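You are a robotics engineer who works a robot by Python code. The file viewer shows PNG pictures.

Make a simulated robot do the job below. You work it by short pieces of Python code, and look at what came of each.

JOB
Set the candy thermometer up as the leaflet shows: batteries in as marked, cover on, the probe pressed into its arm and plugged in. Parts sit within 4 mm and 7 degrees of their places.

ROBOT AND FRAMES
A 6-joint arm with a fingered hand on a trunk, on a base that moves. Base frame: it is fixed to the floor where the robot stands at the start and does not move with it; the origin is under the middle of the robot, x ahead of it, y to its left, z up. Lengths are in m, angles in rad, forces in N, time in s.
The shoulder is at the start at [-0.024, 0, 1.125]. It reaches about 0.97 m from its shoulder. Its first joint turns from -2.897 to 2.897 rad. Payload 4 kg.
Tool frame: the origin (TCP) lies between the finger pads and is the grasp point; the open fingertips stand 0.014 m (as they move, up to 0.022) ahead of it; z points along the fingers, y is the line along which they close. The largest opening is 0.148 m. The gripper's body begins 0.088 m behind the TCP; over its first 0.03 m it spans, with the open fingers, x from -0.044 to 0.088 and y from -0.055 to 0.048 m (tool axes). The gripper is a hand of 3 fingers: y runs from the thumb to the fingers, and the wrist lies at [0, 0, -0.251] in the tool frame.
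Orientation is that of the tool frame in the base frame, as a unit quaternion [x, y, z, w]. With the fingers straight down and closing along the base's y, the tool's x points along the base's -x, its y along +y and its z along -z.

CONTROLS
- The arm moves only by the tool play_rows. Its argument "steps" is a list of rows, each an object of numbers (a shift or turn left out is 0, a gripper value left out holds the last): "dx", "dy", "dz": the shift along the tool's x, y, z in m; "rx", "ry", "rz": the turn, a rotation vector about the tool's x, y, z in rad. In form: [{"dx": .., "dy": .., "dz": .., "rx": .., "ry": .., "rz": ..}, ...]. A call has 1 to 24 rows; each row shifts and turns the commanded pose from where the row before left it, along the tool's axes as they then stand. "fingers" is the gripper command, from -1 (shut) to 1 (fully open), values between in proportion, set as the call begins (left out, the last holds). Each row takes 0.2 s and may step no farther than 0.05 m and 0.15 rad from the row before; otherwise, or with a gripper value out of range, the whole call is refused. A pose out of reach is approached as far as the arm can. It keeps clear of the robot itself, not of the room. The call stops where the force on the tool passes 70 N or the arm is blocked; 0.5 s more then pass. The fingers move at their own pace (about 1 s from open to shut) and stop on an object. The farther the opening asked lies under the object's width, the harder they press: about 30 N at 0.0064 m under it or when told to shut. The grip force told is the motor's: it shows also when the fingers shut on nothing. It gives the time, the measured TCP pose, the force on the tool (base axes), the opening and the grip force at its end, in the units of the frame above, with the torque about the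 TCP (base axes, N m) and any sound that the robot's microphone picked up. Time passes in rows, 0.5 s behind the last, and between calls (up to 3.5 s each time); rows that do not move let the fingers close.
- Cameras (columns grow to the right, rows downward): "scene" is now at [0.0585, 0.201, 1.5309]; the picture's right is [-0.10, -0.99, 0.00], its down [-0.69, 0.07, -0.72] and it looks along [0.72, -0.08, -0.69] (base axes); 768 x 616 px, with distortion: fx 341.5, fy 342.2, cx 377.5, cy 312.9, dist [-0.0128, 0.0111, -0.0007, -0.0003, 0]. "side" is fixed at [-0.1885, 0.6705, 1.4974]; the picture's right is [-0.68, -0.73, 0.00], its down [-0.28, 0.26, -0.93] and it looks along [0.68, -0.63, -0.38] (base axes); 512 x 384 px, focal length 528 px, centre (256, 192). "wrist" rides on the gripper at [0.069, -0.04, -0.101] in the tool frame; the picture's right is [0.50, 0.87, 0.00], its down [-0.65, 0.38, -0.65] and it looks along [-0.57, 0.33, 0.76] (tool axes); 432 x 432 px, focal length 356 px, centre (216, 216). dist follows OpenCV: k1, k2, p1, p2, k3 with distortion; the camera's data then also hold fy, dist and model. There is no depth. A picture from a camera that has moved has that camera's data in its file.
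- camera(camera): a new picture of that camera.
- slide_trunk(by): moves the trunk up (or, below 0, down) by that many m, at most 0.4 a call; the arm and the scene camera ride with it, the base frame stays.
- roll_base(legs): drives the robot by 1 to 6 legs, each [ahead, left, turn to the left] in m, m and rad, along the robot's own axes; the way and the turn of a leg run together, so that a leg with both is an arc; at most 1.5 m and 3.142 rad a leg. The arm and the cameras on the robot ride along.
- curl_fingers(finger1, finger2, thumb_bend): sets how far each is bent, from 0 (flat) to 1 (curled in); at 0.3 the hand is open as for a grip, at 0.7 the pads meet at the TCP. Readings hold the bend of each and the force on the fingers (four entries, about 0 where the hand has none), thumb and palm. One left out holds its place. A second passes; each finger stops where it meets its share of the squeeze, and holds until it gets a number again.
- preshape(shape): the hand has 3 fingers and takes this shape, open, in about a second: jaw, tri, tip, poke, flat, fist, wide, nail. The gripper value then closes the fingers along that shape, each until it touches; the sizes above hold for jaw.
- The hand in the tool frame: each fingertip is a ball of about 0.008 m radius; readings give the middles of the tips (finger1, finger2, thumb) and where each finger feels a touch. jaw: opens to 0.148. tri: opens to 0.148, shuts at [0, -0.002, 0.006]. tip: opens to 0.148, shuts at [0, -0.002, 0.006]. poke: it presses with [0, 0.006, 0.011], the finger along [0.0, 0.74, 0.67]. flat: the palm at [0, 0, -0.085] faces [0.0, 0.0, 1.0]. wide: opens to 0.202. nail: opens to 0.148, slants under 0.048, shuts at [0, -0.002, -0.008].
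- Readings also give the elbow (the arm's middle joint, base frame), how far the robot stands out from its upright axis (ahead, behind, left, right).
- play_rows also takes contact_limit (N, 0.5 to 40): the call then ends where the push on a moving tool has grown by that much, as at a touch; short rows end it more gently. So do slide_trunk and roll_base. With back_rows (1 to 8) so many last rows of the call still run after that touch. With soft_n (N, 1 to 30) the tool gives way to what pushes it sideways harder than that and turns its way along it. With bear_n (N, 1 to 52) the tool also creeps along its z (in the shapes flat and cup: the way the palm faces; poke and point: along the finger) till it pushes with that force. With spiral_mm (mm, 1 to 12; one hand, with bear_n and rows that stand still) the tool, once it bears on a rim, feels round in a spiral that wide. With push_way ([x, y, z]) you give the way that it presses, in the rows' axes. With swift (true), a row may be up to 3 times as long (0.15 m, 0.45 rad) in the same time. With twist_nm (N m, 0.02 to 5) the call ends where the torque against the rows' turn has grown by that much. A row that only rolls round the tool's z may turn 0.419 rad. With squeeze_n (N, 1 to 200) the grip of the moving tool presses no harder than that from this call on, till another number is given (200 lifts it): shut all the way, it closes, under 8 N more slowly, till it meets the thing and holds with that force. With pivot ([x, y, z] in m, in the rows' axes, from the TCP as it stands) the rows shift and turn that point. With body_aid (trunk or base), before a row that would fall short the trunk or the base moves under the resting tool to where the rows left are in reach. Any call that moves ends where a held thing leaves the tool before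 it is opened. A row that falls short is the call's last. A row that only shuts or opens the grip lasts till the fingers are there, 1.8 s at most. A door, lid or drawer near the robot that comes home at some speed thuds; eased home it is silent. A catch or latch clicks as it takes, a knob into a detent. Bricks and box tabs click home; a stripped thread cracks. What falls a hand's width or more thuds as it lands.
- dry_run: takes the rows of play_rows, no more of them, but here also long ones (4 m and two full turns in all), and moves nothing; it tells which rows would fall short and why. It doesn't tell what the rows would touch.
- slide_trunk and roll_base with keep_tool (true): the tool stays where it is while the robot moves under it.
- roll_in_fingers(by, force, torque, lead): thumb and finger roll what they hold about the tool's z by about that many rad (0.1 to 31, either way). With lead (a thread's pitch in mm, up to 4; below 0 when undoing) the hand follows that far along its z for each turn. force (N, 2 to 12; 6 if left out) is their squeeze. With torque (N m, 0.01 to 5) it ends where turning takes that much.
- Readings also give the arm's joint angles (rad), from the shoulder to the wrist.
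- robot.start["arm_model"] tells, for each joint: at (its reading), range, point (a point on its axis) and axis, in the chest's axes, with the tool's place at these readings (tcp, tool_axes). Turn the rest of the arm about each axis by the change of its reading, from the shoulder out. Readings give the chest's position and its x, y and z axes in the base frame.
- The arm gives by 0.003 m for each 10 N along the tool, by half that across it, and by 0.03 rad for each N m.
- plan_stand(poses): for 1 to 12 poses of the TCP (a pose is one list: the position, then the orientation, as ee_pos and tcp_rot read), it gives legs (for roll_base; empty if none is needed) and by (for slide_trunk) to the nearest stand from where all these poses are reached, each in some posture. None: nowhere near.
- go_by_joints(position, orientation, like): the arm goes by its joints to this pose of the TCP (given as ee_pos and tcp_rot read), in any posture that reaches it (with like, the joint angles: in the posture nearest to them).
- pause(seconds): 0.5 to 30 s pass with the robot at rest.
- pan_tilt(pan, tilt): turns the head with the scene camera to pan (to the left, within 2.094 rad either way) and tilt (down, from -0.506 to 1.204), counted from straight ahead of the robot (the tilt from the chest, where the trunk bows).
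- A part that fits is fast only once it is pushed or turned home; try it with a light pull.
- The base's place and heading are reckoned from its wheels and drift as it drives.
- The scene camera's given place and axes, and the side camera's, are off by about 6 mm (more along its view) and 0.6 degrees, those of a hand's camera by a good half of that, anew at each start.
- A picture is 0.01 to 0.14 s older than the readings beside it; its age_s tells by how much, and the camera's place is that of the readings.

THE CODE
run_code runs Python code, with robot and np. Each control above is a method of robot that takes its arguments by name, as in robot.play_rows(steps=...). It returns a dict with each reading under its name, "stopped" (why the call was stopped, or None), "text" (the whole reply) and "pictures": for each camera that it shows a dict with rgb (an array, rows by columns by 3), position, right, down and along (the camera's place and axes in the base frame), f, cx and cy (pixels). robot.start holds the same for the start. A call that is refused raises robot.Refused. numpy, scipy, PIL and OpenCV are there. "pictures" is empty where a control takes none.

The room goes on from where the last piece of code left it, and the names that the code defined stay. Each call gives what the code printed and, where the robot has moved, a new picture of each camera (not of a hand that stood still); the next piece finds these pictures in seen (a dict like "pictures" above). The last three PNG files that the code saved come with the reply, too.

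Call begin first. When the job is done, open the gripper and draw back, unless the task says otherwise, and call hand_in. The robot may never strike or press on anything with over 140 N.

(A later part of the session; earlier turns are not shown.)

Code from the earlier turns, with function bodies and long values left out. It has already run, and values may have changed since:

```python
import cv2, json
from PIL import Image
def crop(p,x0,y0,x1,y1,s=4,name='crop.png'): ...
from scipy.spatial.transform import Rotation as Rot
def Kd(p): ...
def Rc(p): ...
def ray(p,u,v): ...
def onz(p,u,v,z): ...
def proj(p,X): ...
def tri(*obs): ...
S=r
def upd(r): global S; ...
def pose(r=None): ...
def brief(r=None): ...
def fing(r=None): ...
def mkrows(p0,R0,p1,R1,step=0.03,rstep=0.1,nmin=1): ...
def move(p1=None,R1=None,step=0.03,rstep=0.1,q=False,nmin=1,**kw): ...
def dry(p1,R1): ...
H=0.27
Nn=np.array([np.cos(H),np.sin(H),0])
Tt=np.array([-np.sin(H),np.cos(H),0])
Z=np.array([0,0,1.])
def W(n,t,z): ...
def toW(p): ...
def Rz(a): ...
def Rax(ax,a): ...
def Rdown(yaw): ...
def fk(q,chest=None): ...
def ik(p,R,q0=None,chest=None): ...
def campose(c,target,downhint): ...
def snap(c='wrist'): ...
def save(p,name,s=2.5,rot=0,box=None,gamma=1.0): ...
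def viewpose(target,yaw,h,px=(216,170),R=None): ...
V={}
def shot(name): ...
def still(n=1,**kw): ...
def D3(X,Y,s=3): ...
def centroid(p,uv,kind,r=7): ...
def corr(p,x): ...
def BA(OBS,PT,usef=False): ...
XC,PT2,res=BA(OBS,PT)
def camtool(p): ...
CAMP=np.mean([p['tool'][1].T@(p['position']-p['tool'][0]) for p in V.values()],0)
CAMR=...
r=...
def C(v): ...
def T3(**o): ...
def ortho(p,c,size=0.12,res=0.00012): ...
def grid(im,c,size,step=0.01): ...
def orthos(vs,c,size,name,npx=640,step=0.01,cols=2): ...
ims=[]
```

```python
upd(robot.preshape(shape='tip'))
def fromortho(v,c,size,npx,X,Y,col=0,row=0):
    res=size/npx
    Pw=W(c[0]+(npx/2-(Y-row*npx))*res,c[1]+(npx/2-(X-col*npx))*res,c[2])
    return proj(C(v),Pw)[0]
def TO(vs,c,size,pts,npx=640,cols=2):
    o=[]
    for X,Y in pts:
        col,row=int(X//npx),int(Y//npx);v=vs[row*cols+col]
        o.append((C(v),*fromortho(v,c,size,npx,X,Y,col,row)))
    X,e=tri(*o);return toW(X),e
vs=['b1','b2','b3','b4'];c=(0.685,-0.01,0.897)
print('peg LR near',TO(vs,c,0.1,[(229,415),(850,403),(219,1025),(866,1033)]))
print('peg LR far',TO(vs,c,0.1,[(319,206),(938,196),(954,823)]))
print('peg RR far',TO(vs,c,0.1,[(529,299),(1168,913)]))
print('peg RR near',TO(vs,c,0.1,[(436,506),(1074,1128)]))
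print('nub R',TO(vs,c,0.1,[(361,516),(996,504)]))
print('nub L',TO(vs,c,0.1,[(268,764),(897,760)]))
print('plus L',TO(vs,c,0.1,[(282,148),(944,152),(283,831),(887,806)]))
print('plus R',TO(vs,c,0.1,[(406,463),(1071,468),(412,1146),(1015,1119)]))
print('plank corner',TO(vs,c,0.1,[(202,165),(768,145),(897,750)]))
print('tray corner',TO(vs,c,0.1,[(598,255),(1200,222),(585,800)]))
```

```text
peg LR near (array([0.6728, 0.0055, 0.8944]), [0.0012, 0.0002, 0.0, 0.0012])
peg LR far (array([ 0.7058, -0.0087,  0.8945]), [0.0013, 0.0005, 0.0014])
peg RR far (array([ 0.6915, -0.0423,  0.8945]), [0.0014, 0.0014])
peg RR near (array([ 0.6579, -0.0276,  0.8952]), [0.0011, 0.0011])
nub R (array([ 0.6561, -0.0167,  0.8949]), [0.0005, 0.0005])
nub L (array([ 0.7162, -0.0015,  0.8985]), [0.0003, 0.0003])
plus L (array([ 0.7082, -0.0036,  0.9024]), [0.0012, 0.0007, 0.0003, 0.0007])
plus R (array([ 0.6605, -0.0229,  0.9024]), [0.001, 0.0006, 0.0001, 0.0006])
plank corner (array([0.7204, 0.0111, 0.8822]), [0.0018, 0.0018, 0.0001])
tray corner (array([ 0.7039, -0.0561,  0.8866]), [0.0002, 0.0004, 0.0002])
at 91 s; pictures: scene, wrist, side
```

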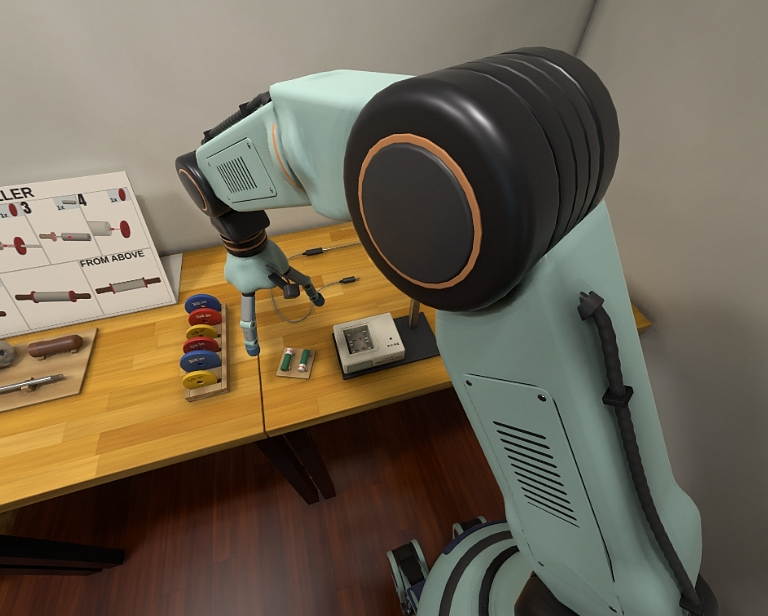

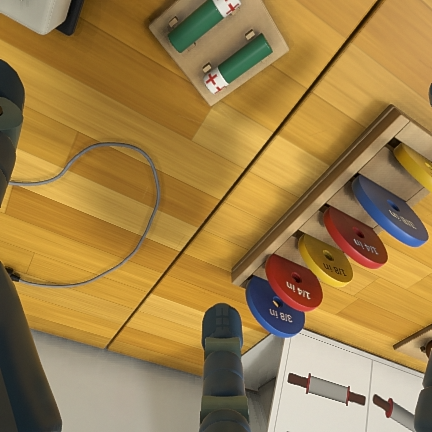

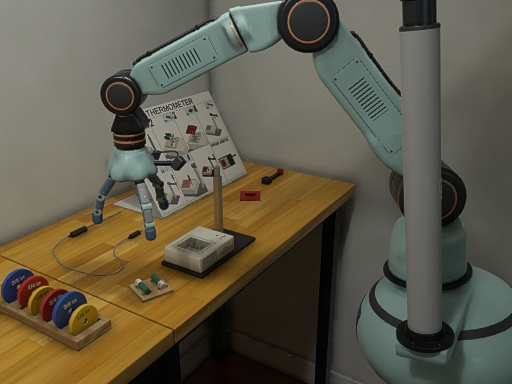

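```python
for k,p in V.items():
    pp,R=p['tool'];ct=camtool(p)[0];print(k,(ct-pp)*1000,(ct-fk(p['S']['joint angles'],p['S'])[0])*1000)
def hp(im):
    g=im.astype(np.float32).mean(2);g=cv2.GaussianBlur(g,(0,0),1.5)-cv2.GaussianBlur(g,(0,0),8);return (g-g.mean())/g.std()
for pair,c0 in [(('b1','b3'),(0.75,0.01)),(('d1','b3'),(0.62,-0.04)),(('b1','b3'),(0.625,0.01))]:
    zs=np.arange(0.872,0.892,0.0005)
    sc_=[(hp(ortho(C(pair[0]),(*c0,z),0.035,0.0002))*hp(ortho(C(pair[1]),(*c0,z),0.035,0.0002))).mean() for z in zs]
    print(pair,zs[np.argmax(sc_)],max(sc_))
still(4,fingers=-1,squeeze_n=8)
move(W(0.755,-0.055,0.96),Rdown(H),q=True)
move(W(0.755,-0.055,0.912),q=True);still(3);brief()
move(W(0.755,-0.055,0.885),step=0.002,contact_limit=2);fing();still(4);brief();fing()
print(camtool(snap())[0],fk(S['joint angles'])[0])
```

```text
d1 [-0.4415  0.0349  2.0449] [-0.8386  0.2393  0.3222]
d2 [-0.179   1.7502 -0.7952] [-0.0294  0.8066 -0.4422]
b1 [-0.7163  0.3205 -1.4911] [ 0.5112  0.7995 -1.7505]
b2 [-0.0944  0.1293  0.9833] [ 0.2304  0.4507 -0.0134]
b3 [-0.1808  1.5548  0.1635] [-0.403  -0.2831 -1.4058]
d3 [-0.2778  1.8214 -0.3929] [ 0.019   0.3381 -0.5858]
d4 [-0.8674  0.0437  0.0404] [-0.3322 -0.7977  0.0764]
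d5 [ 0.6706  2.2966 -1.2606] [ 1.3261 -0.004  -0.7994]
d6 [-1.2178  1.7049  1.4222] [-0.3938  1.5442 -0.2542]
b4 [ 0.396   3.2846 -0.7324] [-0.6264  2.6772 -0.7284]
('b1', 'b3') 0.8789999999999992 0.3669174
('d1', 'b3') 0.8789999999999992 0.19050935
('b1', 'b3') 0.8794999999999992 0.8620855
t 100.2 p [0.743  0.1485 0.9131] z [-0.002  0.002 -1.   ] y [-0.269  0.963  0.002] F [-0.1, 0.4, 0.5] M [0.04, -0.02, 0.02] w 0.0001 g 8.0 stop None q [-0.346, 0.681, 0.0, 1.464, -0.054, 0.871, -1.196]
    mean force: [-0.11, -0.03, -0.1] | joints allow a turn about the tool's z of: [4.189, -1.745]
t 102.9 p [0.7421 0.1503 0.896 ] z [-0.002  0.002 -1.   ] y [-0.269  0.963  0.002] F [-0.9, 1.3, 0.3] M [0.03, 0.0, 0.03] w 0.0001 g 8.2 stop stopped in row 11: the force on the tool changed by as much as was asked; the commanded pose now lies on the row's line, as far along as the tool got q [-0.347, 0.709, 0.0, 1.468, -0.056, 0.84, -1.192]
    joints allow a turn about the tool's z of: [4.189, -1.745] | stopped in row 11: the force on the tool changed by as much as was asked; the commanded pose now lies on the row's line, as far along as the tool got
bend [0.7, 0.7, 0.7] ff [0.0, 0.0, 0.0, 0.0, 0.0, 0.0] tips [[0.0057, 0.003, 0.0071], [-0.0052, 0.0032, 0.0072], [-0.0002, -0.0075, 0.0058]]
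t 103.8 p [0.7421 0.1503 0.8961] z [-0.002  0.002 -1.   ] y [-0.269  0.963  0.002] F [-0.1, 0.5, 1.8] M [0.0, -0.04, -0.02] w 0.0001 g 8.0 stop None q [-0.347, 0.709, 0.0, 1.468, -0.056, 0.84, -1.192]
    mean force: [0.01, -0.05, 0.16] | joints allow a turn about the tool's z of: [4.189, -1.745]
bend [0.7, 0.7, 0.7] ff [0.0, 0.1, 0.0, 0.1, 0.0, 0.0] tips [[0.0057, 0.003, 0.0071], [-0.0052, 0.0032, 0.0072], [-0.0002, -0.0075, 0.0058]]
[0.7412 0.1523 0.8971] [0.7415 0.1501 0.8964]
at 104 s; pictures: scene, wrist, side
```

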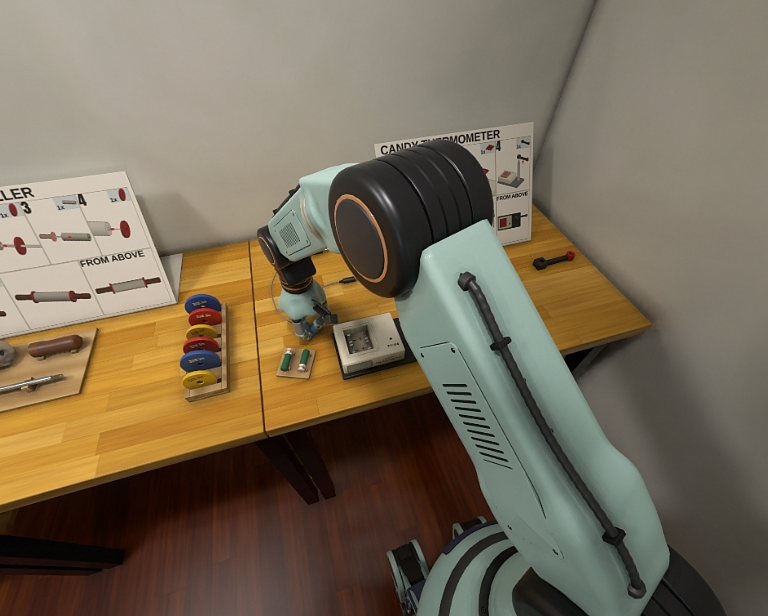

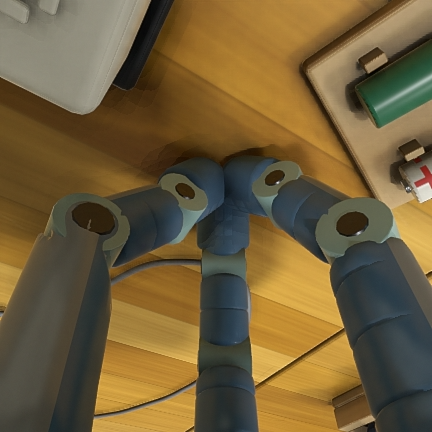

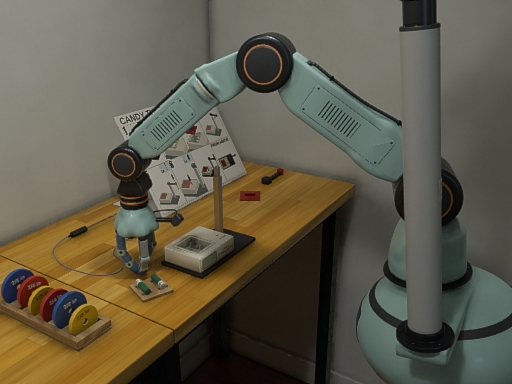

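```python
def nudge(dw,n=3,**kw):
    R=pose()[1];d=R.T@np.array(dw,float)
    return upd(robot.play_rows(steps=[dict(dx=float(d[0]),dy=float(d[1]),dz=float(d[2]))]+[{}]*n,**kw))
def mf(): return np.array(S.get('mean force',S['ft_force']))
for i in range(7):
    nudge([0,0,-0.0007],4)
    print(S['ee_pos'],camtool(snap())[0],fk(S['joint angles'])[0],mf(),S['finger forces'],[t[2] for t in S['fingertips']])
    if mf()[2]>4: break
print(S['text'])
nudge([0,0,0.02]);brief()
```

```text
[0.7428, 0.1486, 0.8959] [0.7417 0.1495 0.8952] [0.7417 0.1495 0.8964] [0.07 0.13 0.17] [0.1, 0.1, 0.0, 0.0, 0.0, 0.0] [0.0071, 0.0072, 0.0058]
[0.7428, 0.1486, 0.8957] [0.7416 0.1495 0.8951] [0.7418 0.1496 0.8964] [-0.1   0.03  2.3 ] [0.1, 0.0, 0.1, 0.0, 0.0, 0.0] [0.0071, 0.0072, 0.0058]
[0.7428, 0.1486, 0.8957] [0.7417 0.1496 0.895 ] [0.7422 0.1488 0.8965] [0.14 0.21 5.22] [0.0, 0.0, 0.1, 0.0, 0.0, 0.0] [0.0071, 0.0072, 0.0058]
time: 107.1
ee_pos: [0.7428, 0.1486, 0.8957]
tcp_rot: [-0.136, 0.991, 0.001, -0.001]
ft_force: [-0.3, 0.1, 5.2]
mean force: [0.14, 0.21, 5.22]
moment: [0.02, 0.0, -0.01]
gripper_width: 0.0001
grip_force: 8.0
shape: tip
bend: [0.7, 0.7, 0.7]
finger forces: [0.0, 0.0, 0.1, 0.0, 0.0, 0.0]
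fingertips: [[0.0057, 0.003, 0.0071], [-0.0052, 0.0032, 0.0072], [-0.0002, -0.0075, 0.0058]]
joint angles: [-0.344, 0.709, 0.0, 1.468, -0.054, 0.84, -1.196]
elbow: [0.5176, -0.0224, 1.3464]
joints allow a turn about the tool's z of: [4.189, -1.745]
trunk travel left (down, up): [-0.275, 0.042]
robot x, y, heading: [0.287, -0.1835, 0.27]
stands out: [0.584, 0.278, 0.352, 0.26]
chest position: [0.2345, -0.1959, 1.13]
chest axes: [[0.955, 0.2657, -0.1319], [-0.2681, 0.9634, 0.0001], [0.1271, 0.0353, 0.9913]]
head pan, tilt: [-0.3, 0.901]
t 108.0 p [0.7437 0.1499 0.914 ] z [-0.002  0.002 -1.   ] y [-0.269  0.963  0.002] F [-0.3, 0.2, -0.3] M [0.0, 0.01, 0.0] w 0.0001 g 7.7 stop None q [-0.346, 0.682, 0.0, 1.461, -0.054, 0.874, -1.197]
    mean force: [-0.46, -0.43, 0.07] | joints allow a turn about the tool's z of: [4.189, -1.745]
at 108 s; pictures: scene, wrist, side
```

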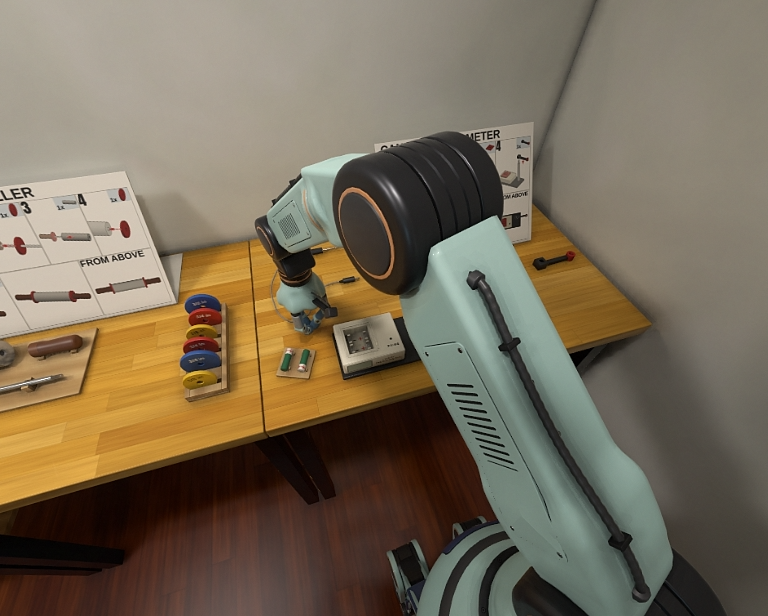

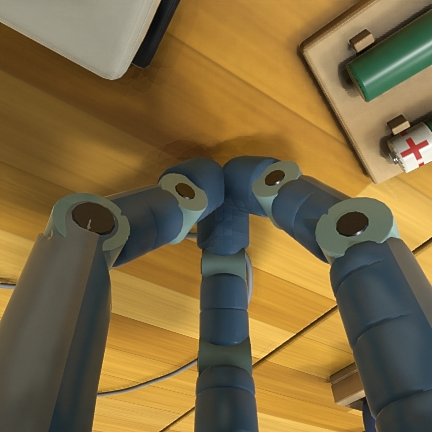

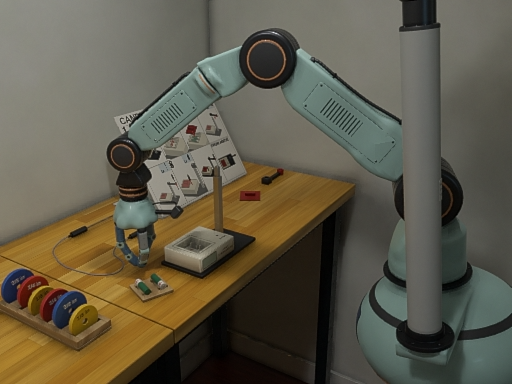

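```python
XC[:3]+=CAMR.T@np.array([0,0,-0.0015])
from scipy.optimize import minimize
def cylpts(c,a,l0,l1,r,n=48):
    a=a/np.linalg.norm(a);u=np.cross(a,Z if abs(a[2])<0.9 else Nn);u/=np.linalg.norm(u);w=np.cross(a,u)
    th=np.linspace(0,2*np.pi,n,endpoint=False);ring=r*(np.cos(th)[:,None]*u+np.sin(th)[:,None]*w)
    return np.vstack([c+a*l0+ring,c+a*l1+ring])
def hullmask(p,X,ss=4):
    uv=(proj(p,X)+0.5)*ss-0.5;m=np.zeros((p['rgb'].shape[0]*ss,p['rgb'].shape[1]*ss),np.uint8)
    cv2.fillConvexPoly(m,np.round(cv2.convexHull(uv.astype(np.float32))*16).astype(np.int32),255,shift=4)
    return cv2.resize(m,p['rgb'].shape[1::-1],interpolation=cv2.INTER_AREA)/255.
def wdir(a,el=0): return (np.cos(a)*Nn+np.sin(a)*Tt)*np.cos(el)+Z*np.sin(el)
def greenmask(p):
    im=p['rgb'].astype(float);return np.clip(((im[...,1]-im[...,0])/(im.sum(2)+20)+0.02)/0.12,0,1)
def batmask(p,c,a):
    g=hullmask(p,cylpts(c,a,-0.025,0.012,0.00725))
    if (np.array(p['position'])-c-0.012*a)@a>0: g=g*(1-hullmask(p,cylpts(c,a,0.012,0.025,0.00725)))
    return g
def fitbat(ps,x0):
    gs=[greenmask(p) for p in ps];ro=[cv2.dilate(batmask(p,W(*x0[:3]),wdir(x0[3])),np.ones((13,13)))>0 for p in ps]
    def f(x): return sum((((batmask(p,W(*(x[:3]/1000)),wdir(x[3]/50))-g)**2)*r_).sum() for p,g,r_ in zip(ps,gs,ro))
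    x=np.r_[np.array(x0[:3])*1000,x0[3]*50]
    s=minimize(f,x,method='Nelder-Mead',options=dict(initial_simplex=np.vstack([x,x+np.eye(4)]),xatol=0.05,fatol=0.5))
    return np.r_[s.x[:3]/1000,s.x[3]/50],s.fun
ps=[C(v) for v in ['b1','b2','b3','b4']]
BR,e=fitbat(ps,[0.679,-0.0255,0.898,np.radians(156.5)]);print(BR,np.degrees(BR[3]),e)
BL,e=fitbat(ps,[0.6925,0.008,0.898,np.radians(-23.5)]);print(BL,np.degrees(BL[3]),e)
def drawhull(im,p,X,s,col=(255,0,255),off=(0,0)):
    uv=(proj(p,X)-off+0.5)*s-0.5
    cv2.polylines(im,[np.round(cv2.convexHull(uv.astype(np.float32))*16).astype(np.int32)],True,col,1,cv2.LINE_AA,shift=4)
ims=[]
for p in ps:
    im=cv2.resize(p['rgb'][100:260,140:300],None,fx=4,fy=4,interpolation=cv2.INTER_CUBIC)
    for B in (BR,BL): drawhull(im,p,cylpts(W(*B[:3]),wdir(B[3]),-0.025,0.025,0.00725),4,off=(140,100))
    ims.append(im)
Image.fromarray(np.vstack([np.hstack(ims[:2]),np.hstack(ims[2:])])).save('a.png')
```

```text
[ 0.6787 -0.0255  0.8985  2.7362] 156.7711957493148 624.141661791716
[ 0.6931  0.0076  0.898  -0.4036] -23.125953193062042 532.8853294882106
at 108 s; pictures: a.png
```

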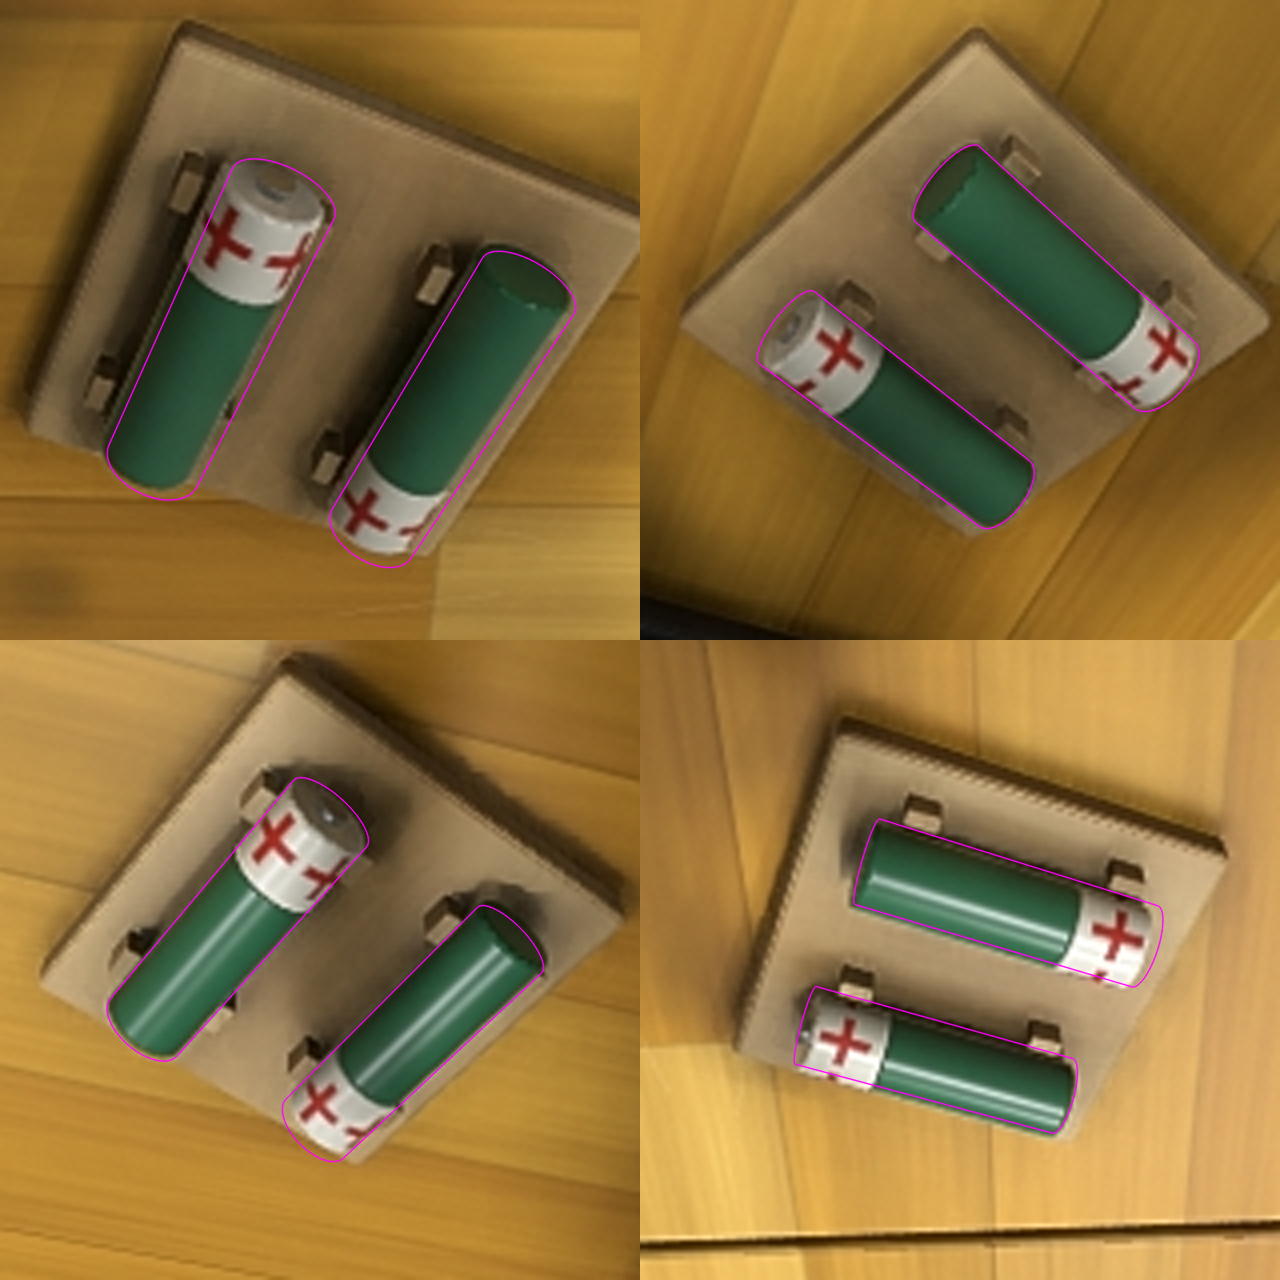

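```python
def est(w=None):
    w=w or snap()
    p1,R1=pose();p2,R2=camtool(w);p3,R3,_=fk(S['joint angles'])
    R=Rot.from_matrix(np.array([R1,R2,R2,R3])).mean().as_matrix()
    return 0.25*p1+0.4*p2+0.35*p3,R
def goto(p1,R1=None,tol=0.0005,it=3,**kw):
    p1=np.array(p1,float)
    for i in range(it+1):
        p0,R0=est()
        if R1 is None: R1=R0
        if i==it or (i>0 and np.linalg.norm(p1-p0)<tol and Rot.from_matrix(R0.T@R1).magnitude()<0.004): break
        k={a:b for a,b in kw.items() if a not in('step','rstep')}
        rows=mkrows(p0,R0,p1,R1,kw.get('step',0.025),kw.get('rstep',0.1))+[{}]
        for j in range(0,len(rows),24):
            upd(robot.play_rows(steps=rows[j:j+24],**k))
            if S['stopped']: print('STOP',S['stopped']);return
    print('at',toW(p0),'err mm',(toW(p1-p0)*1000).round(1),'rot',round(Rot.from_matrix(R0.T@R1).magnitude(),4),'F',S['ft_force'])
def curl(a,b,c):
    upd(robot.curl_fingers(finger1=a,finger2=b,thumb_bend=c));fing();print('w',S['gripper_width'],'g',S['grip_force'],S['ft_force'],S['stopped'])
move(pose()[0]+0.04*Z,q=True)
curl(0.668,0.668,0.578)
Rb=Rdown(H+BR[3]-np.pi)
bt=np.array([0,-0.0105,0.006+0.0025])   # battery centre in tool frame
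pb=W(*BR[:3])-Rb@bt
goto(pb+0.025*Z,Rb)
w=shot('g1');fing()
def show(v,name,cyls=[],pts=[],s=3,box=(0,0,432,432),gamma=1):
    p=C(v);im=p['rgb'][box[1]:box[3],box[0]:box[2]]
    im=(255*(im/255.)**gamma).astype(np.uint8)
    im=cv2.resize(im,None,fx=s,fy=s,interpolation=cv2.INTER_CUBIC)
    for X in cyls: drawhull(im,p,X,s,off=box[:2])
    for X in pts:
        uv=(proj(p,X)[0]-box[:2]+0.5)*s-0.5;cv2.drawMarker(im,tuple(int(round(a)) for a in uv),(0,255,255),cv2.MARKER_CROSS,12,1)
    if name: Image.fromarray(im).save(name)
    return im
def ball(c,r=0.008):
    g=np.random.RandomState(0).randn(600,3);return c+r*g/np.linalg.norm(g,axis=1)[:,None]
def tipsW(v):
    p,R=camtool(V[v]);return [p+R@np.array(t) for t in V[v]['S']['fingertips']]
show('g1','a.png',[cylpts(W(*B[:3]),wdir(B[3]),-0.025,0.025,0.00725) for B in(BR,BL)]+[ball(t) for t in tipsW('g1')]);
```

```text
bend [0.66, 0.66, 0.62] ff [0.0, 0.2, 0.0, 0.0, 0.0, 0.1] tips [[0.0135, 0.0072, 0.0077], [-0.0125, 0.0082, 0.0074], [-0.0007, -0.021, 0.0053]]
w 0.0166 g 0.2 [-0.3, 0.6, -1.6] None
at [ 0.6816 -0.0155  0.9322] err mm [ 1.2 -0.3 -0.2] rot 0.0063 F [-0.5, -0.2, 0.7]
bend [0.66, 0.66, 0.57] ff [0.1, 0.0, 0.0, 0.0, 0.0, 0.0] tips [[0.0136, 0.0079, 0.0059], [-0.0126, 0.0071, 0.0053], [0.0002, -0.032, 0.0059]]
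at 113 s; pictures: scene, wrist, side, a.png
```

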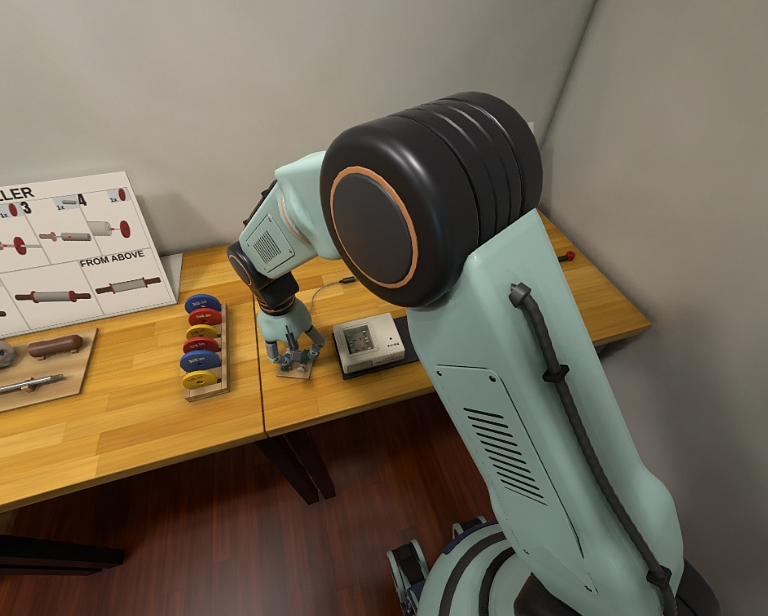

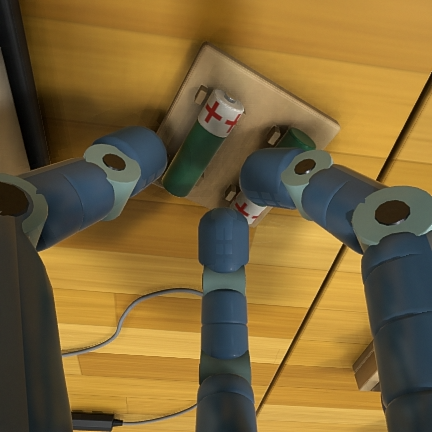

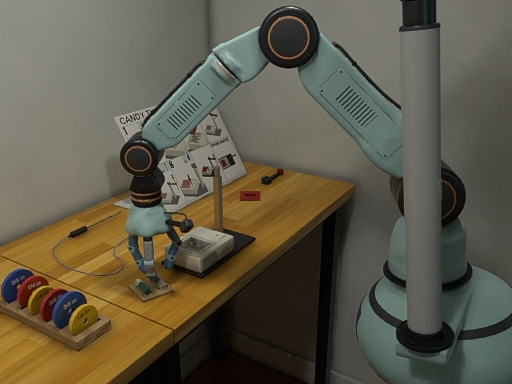

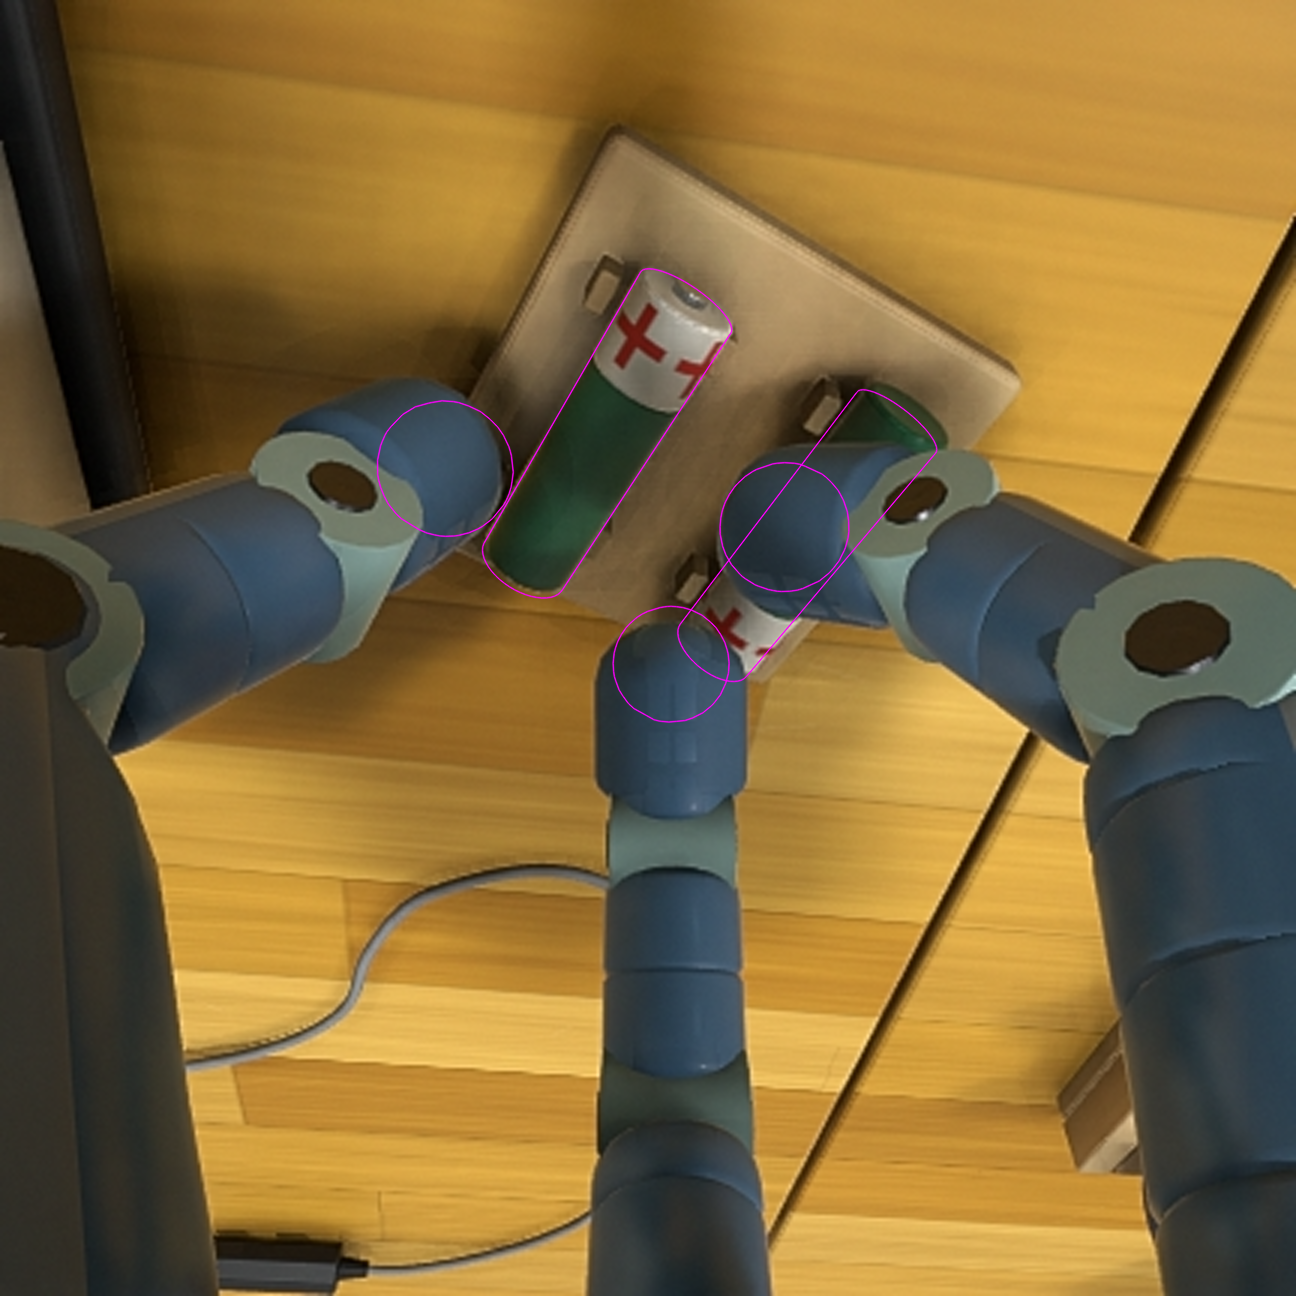

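```python
def down(dz,lim=2.5,step=0.002,**kw):
    R=pose()[1];n=int(np.ceil(abs(dz)/step));d=R.T@np.array([0,0,-dz/n])
    rows=[dict(dx=float(d[0]),dy=float(d[1]),dz=float(d[2]))]*n
    for j in range(0,n,24):
        upd(robot.play_rows(steps=rows[j:j+24],contact_limit=lim,**kw))
        if S['stopped']: break
    st=S['stopped'];snd=S.get('sound') or [l for l in S['text'].split('\n') if 'sound' in l or 'hear' in l]
    still(3);p,R=est();print('down ->',toW(p),'F',mf(),'M',S['moment'],'stop',st and st[:60],snd);return st
p0=est()[0];down(p0[2]-pb[2]);fing()
shot('g2');show('g2','a.png',[cylpts(W(*B[:3]),wdir(B[3]),-0.025,0.025,0.00725) for B in(BR,BL)]+[ball(t) for t in tipsW('g2')]);print(toW(pb))
```

```text
down -> [ 0.6825 -0.016   0.9079] F [ 0.12 -0.05 -0.16] M [0.01, 0.02, -0.01] stop None []
bend [0.66, 0.66, 0.57] ff [0.0, 0.0, 0.0, 0.0, 0.1, 0.1] tips [[0.0136, 0.0079, 0.0059], [-0.0126, 0.0071, 0.0053], [0.0002, -0.032, 0.0059]]
[ 0.6828 -0.0158  0.907 ]
at 117 s; pictures: scene, wrist, side, a.png
```

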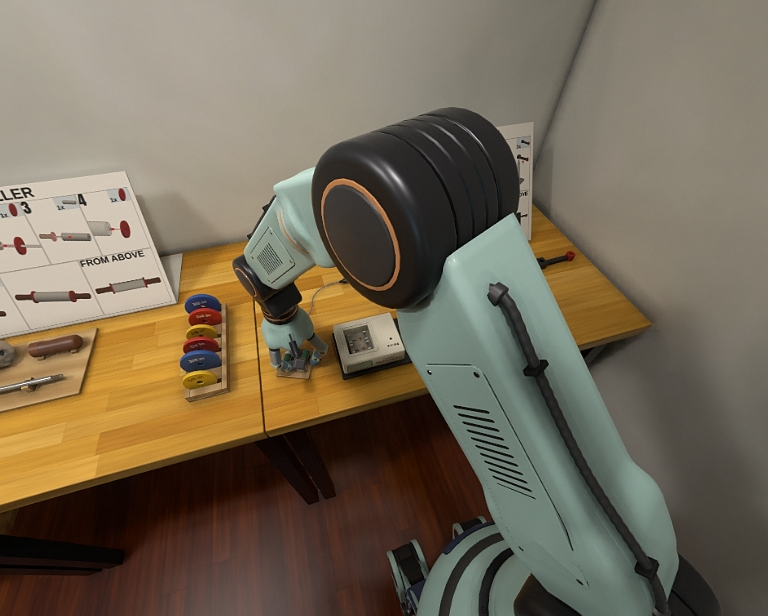

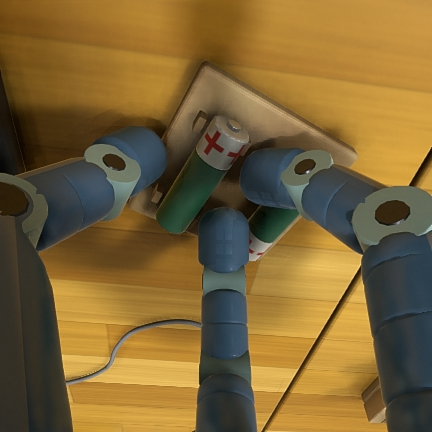

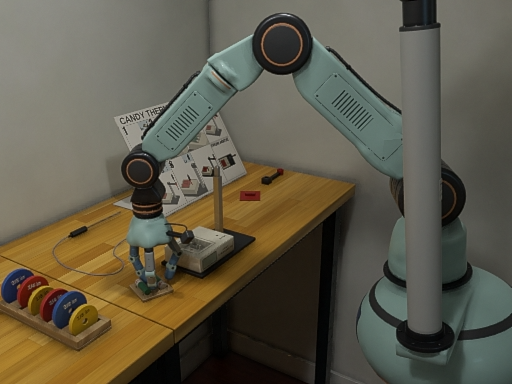

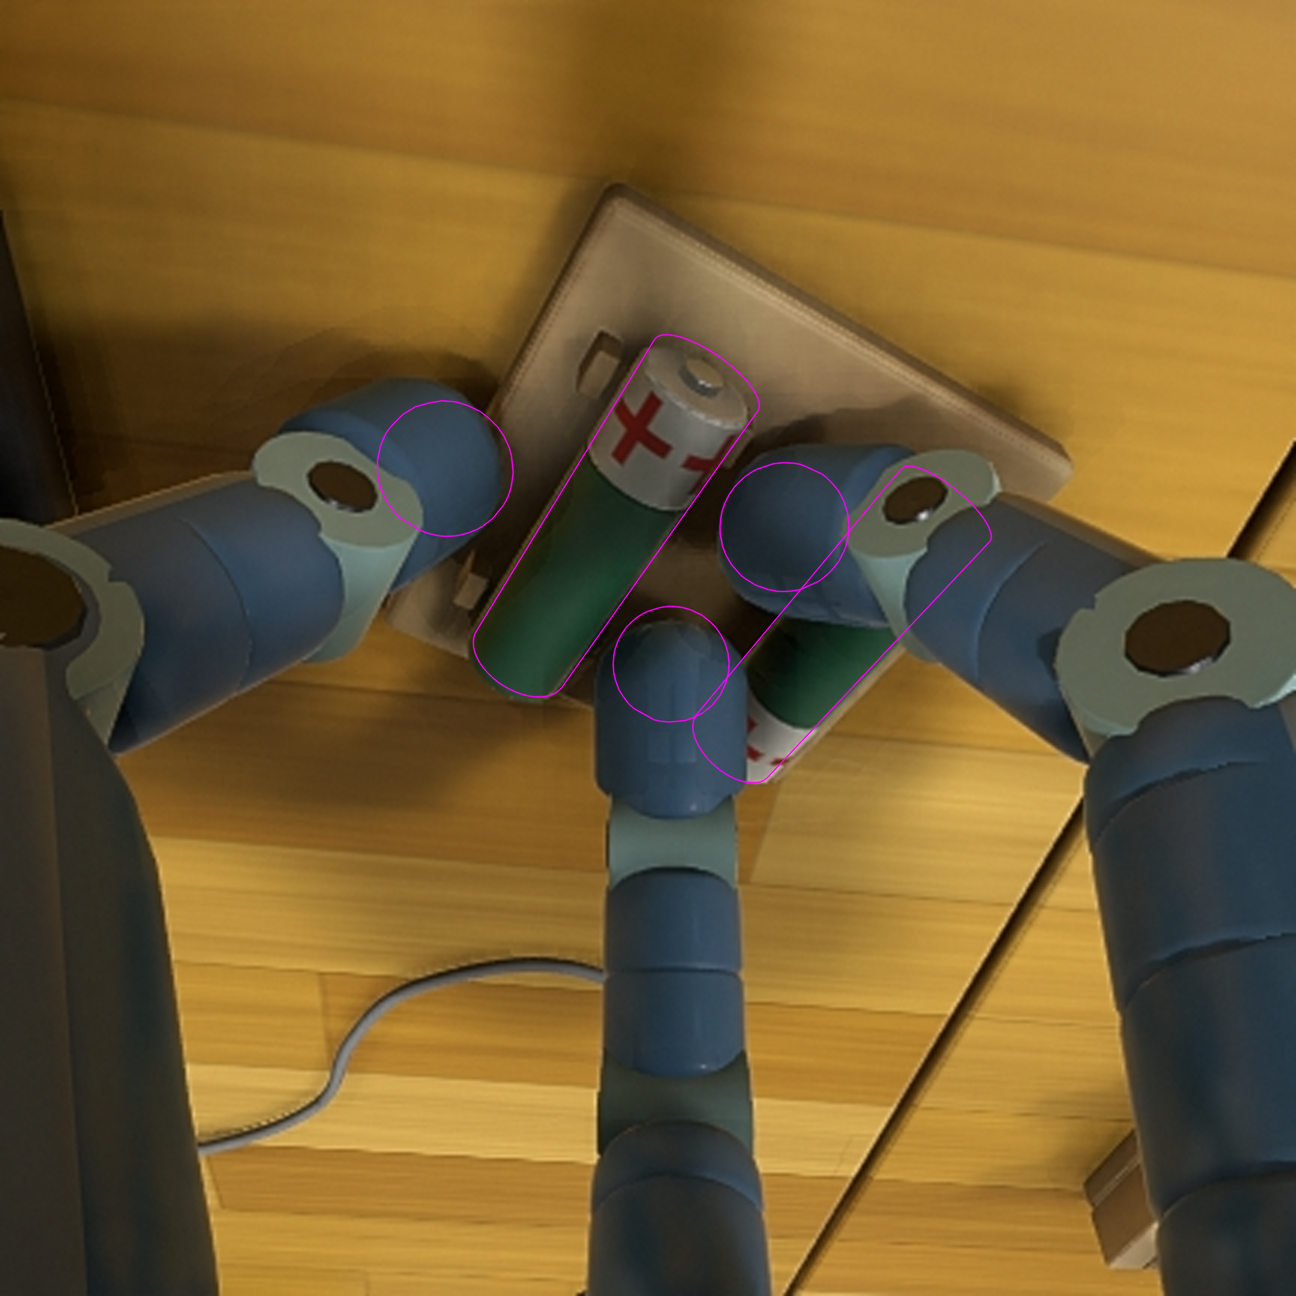

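```python
down(0.0015,step=0.0015)
curl(0.695,0.695,0.67);still(4);fing();print(S['text'])
shot('g3');show('g3','a.png',[cylpts(W(*B[:3]),wdir(B[3]),-0.025,0.025,0.00725) for B in(BR,BL)]+[ball(t) for t in tipsW('g3')]);
```

```text
down -> [ 0.6824 -0.0162  0.9063] F [ 0.15  0.14 -0.08] M [0.01, 0.0, 0.02] stop None []
bend [0.69, 0.69, 0.65] ff [0.6, 1.0, 0.1, 0.1, 2.2, 0.0] tips [[0.008, 0.0064, 0.0062], [-0.0081, 0.0053, 0.0053], [-0.0002, -0.0211, 0.0081]]
w 0.0125 g 2.1 [-0.1, -0.3, 1.7] None
bend [0.68, 0.68, 0.66] ff [3.9, 2.7, 0.0, 0.0, 6.5, 0.0] tips [[0.0093, 0.0058, 0.0071], [-0.0093, 0.0063, 0.0066], [0.0001, -0.0174, 0.0069]]
time: 119.9
ee_pos: [0.6628, 0.1642, 0.907]
tcp_rot: [0.069, 0.998, 0.001, -0.003]
ft_force: [-0.9, -0.2, 1.0]
mean force: [-0.33, -0.5, 0.8]
moment: [-0.02, -0.02, 0.01]
gripper_width: 0.0108
grip_force: 6.7
shape: fingers
bend: [0.68, 0.68, 0.66]
finger forces: [3.9, 2.7, 0.0, 0.0, 6.5, 0.0]
fingertips: [[0.0093, 0.0058, 0.0071], [-0.0093, 0.0063, 0.0066], [0.0001, -0.0174, 0.0069]]
touch: [[0.0089, 0.0013, 0.0103], [-0.0093, -0.0005, 0.009], [-0.0007, -0.0132, 0.0092]]
joint angles: [-0.461, 0.586, 0.0, 1.691, -0.079, 0.749, -0.648]
elbow: [0.4761, -0.0177, 1.3847]
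joints allow a turn about the tool's z of: [3.665, -2.269]
trunk travel left (down, up): [-0.275, 0.042]
robot x, y, heading: [0.287, -0.1835, 0.27]
stands out: [0.515, 0.278, 0.352, 0.26]
chest position: [0.2347, -0.1958, 1.13]
chest axes: [[0.9549, 0.2657, -0.1322], [-0.2681, 0.9634, 0.0001], [0.1273, 0.0354, 0.9912]]
head pan, tilt: [-0.3, 0.901]
at 120 s; pictures: scene, wrist, side, a.png
```

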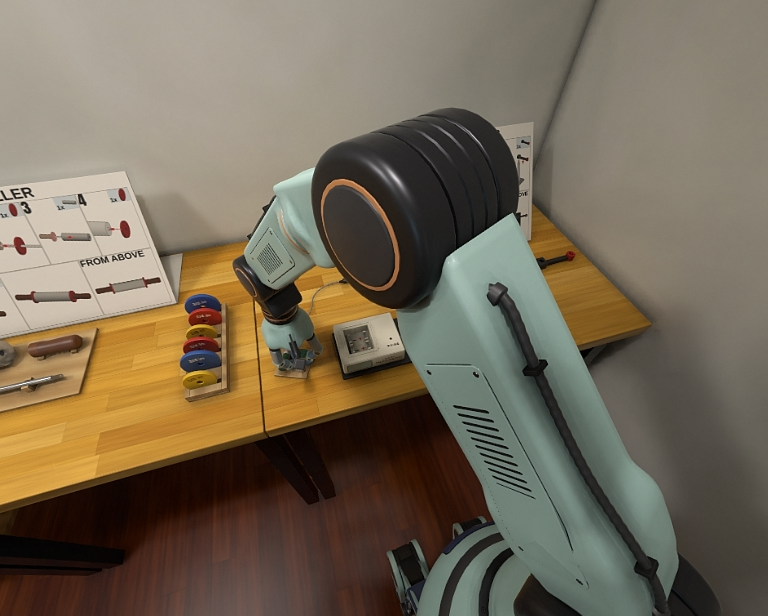

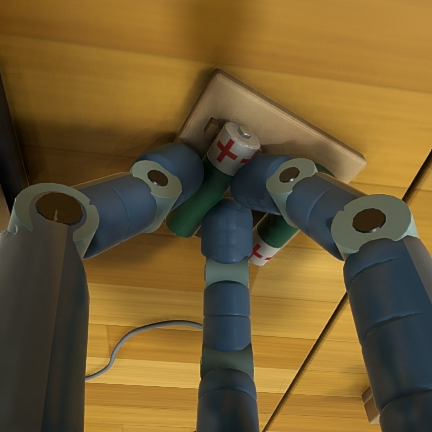

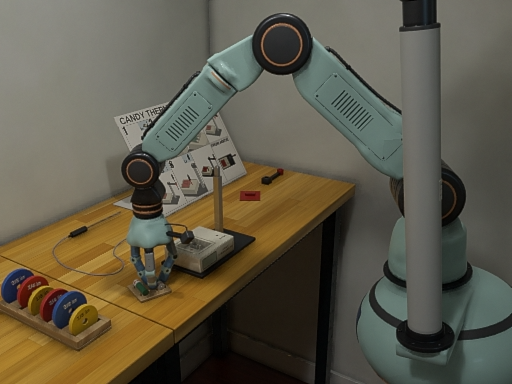

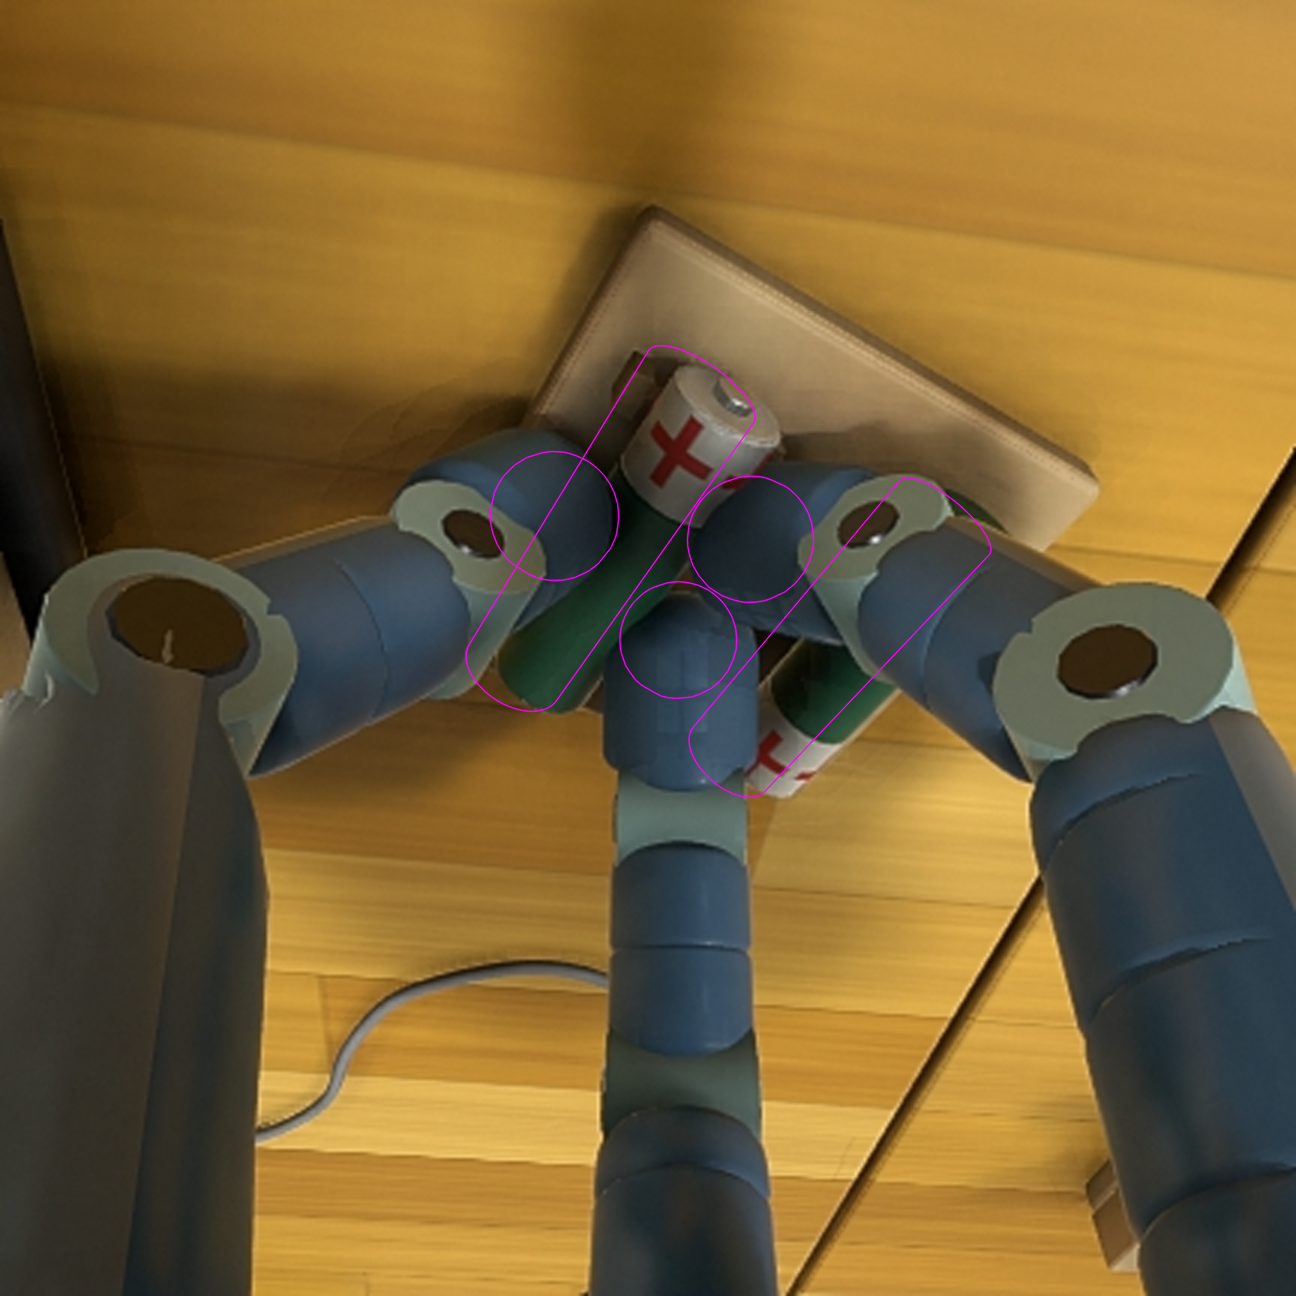

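```python
down(-0.02,lim=10,step=0.003);fing();print(S.get('touch'))
move(pose()[0]+0.04*Z,step=0.01);fing();print(S.get('touch'))
shot('g4')
def toolcam(v):
    # camera of picture v expressed in the tool frame
    p=dict(V[v]);p['position']=CAMP;p['right'],p['down'],p['along']=CAMR.T;return corr(p,XC)
def showT(v,name,cyls=[],s=4,box=(90,70,360,300),gamma=0.7,pts=[]):
    p=toolcam(v);im=p['rgb'][box[1]:box[3],box[0]:box[2]]
    im=(255*(im/255.)**gamma).astype(np.uint8)
    im=cv2.resize(im,None,fx=s,fy=s,interpolation=cv2.INTER_CUBIC)
    for X in cyls: drawhull(im,p,X,s,off=box[:2])
    for X in pts:
        uv=(proj(p,X)[0]-box[:2]+0.5)*s-0.5;cv2.drawMarker(im,tuple(int(round(a)) for a in uv),(0,255,255),cv2.MARKER_CROSS,12,1)
    if name: Image.fromarray(im).save(name)
    return im
showT('g4','a.png',[cylpts(np.array([0,-0.006,0.009]),np.array([1.,0,0]),-0.025,0.025,0.007)],s=5);
```

```text
down -> [ 0.6816 -0.0155  0.9265] F [-0.05  0.05 -0.29] M [0.02, -0.03, -0.02] stop None []
bend [0.68, 0.68, 0.66] ff [3.3, 2.8, 0.1, 0.0, 6.1, 0.0] tips [[0.0093, 0.0058, 0.0071], [-0.0093, 0.0063, 0.0066], [0.0001, -0.0174, 0.0069]]
[[0.0097, -0.0001, 0.0082], [-0.0085, 0.0003, 0.0099], [-0.0001, -0.0116, 0.0085]]
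t 123.9 p [0.6614 0.1663 0.966 ] z [-0.006  0.004 -1.   ] y [0.138 0.99  0.004] F [-0.1, -0.7, -0.2] M [0.0, 0.04, -0.01] w 0.0104 g 5.7 stop None q [-0.468, 0.49, 0.0, 1.663, -0.072, 0.874, -0.651]
    touch: [[0.0088, 0.0003, 0.0087], [-0.0085, 0.0, 0.0093], [0.0003, -0.0114, 0.0093]] | joints allow a turn about the tool's z of: [3.665, -2.269]
bend [0.68, 0.68, 0.66] ff [3.3, 2.8, 0.0, 0.0, 6.1, 0.1] tips [[0.0093, 0.0058, 0.0071], [-0.0093, 0.0063, 0.0066], [0.0001, -0.0174, 0.0069]]
[[0.0088, 0.0003, 0.0087], [-0.0085, 0.0, 0.0093], [0.0003, -0.0114, 0.0093]]
at 124 s; pictures: scene, wrist, side, a.png
```

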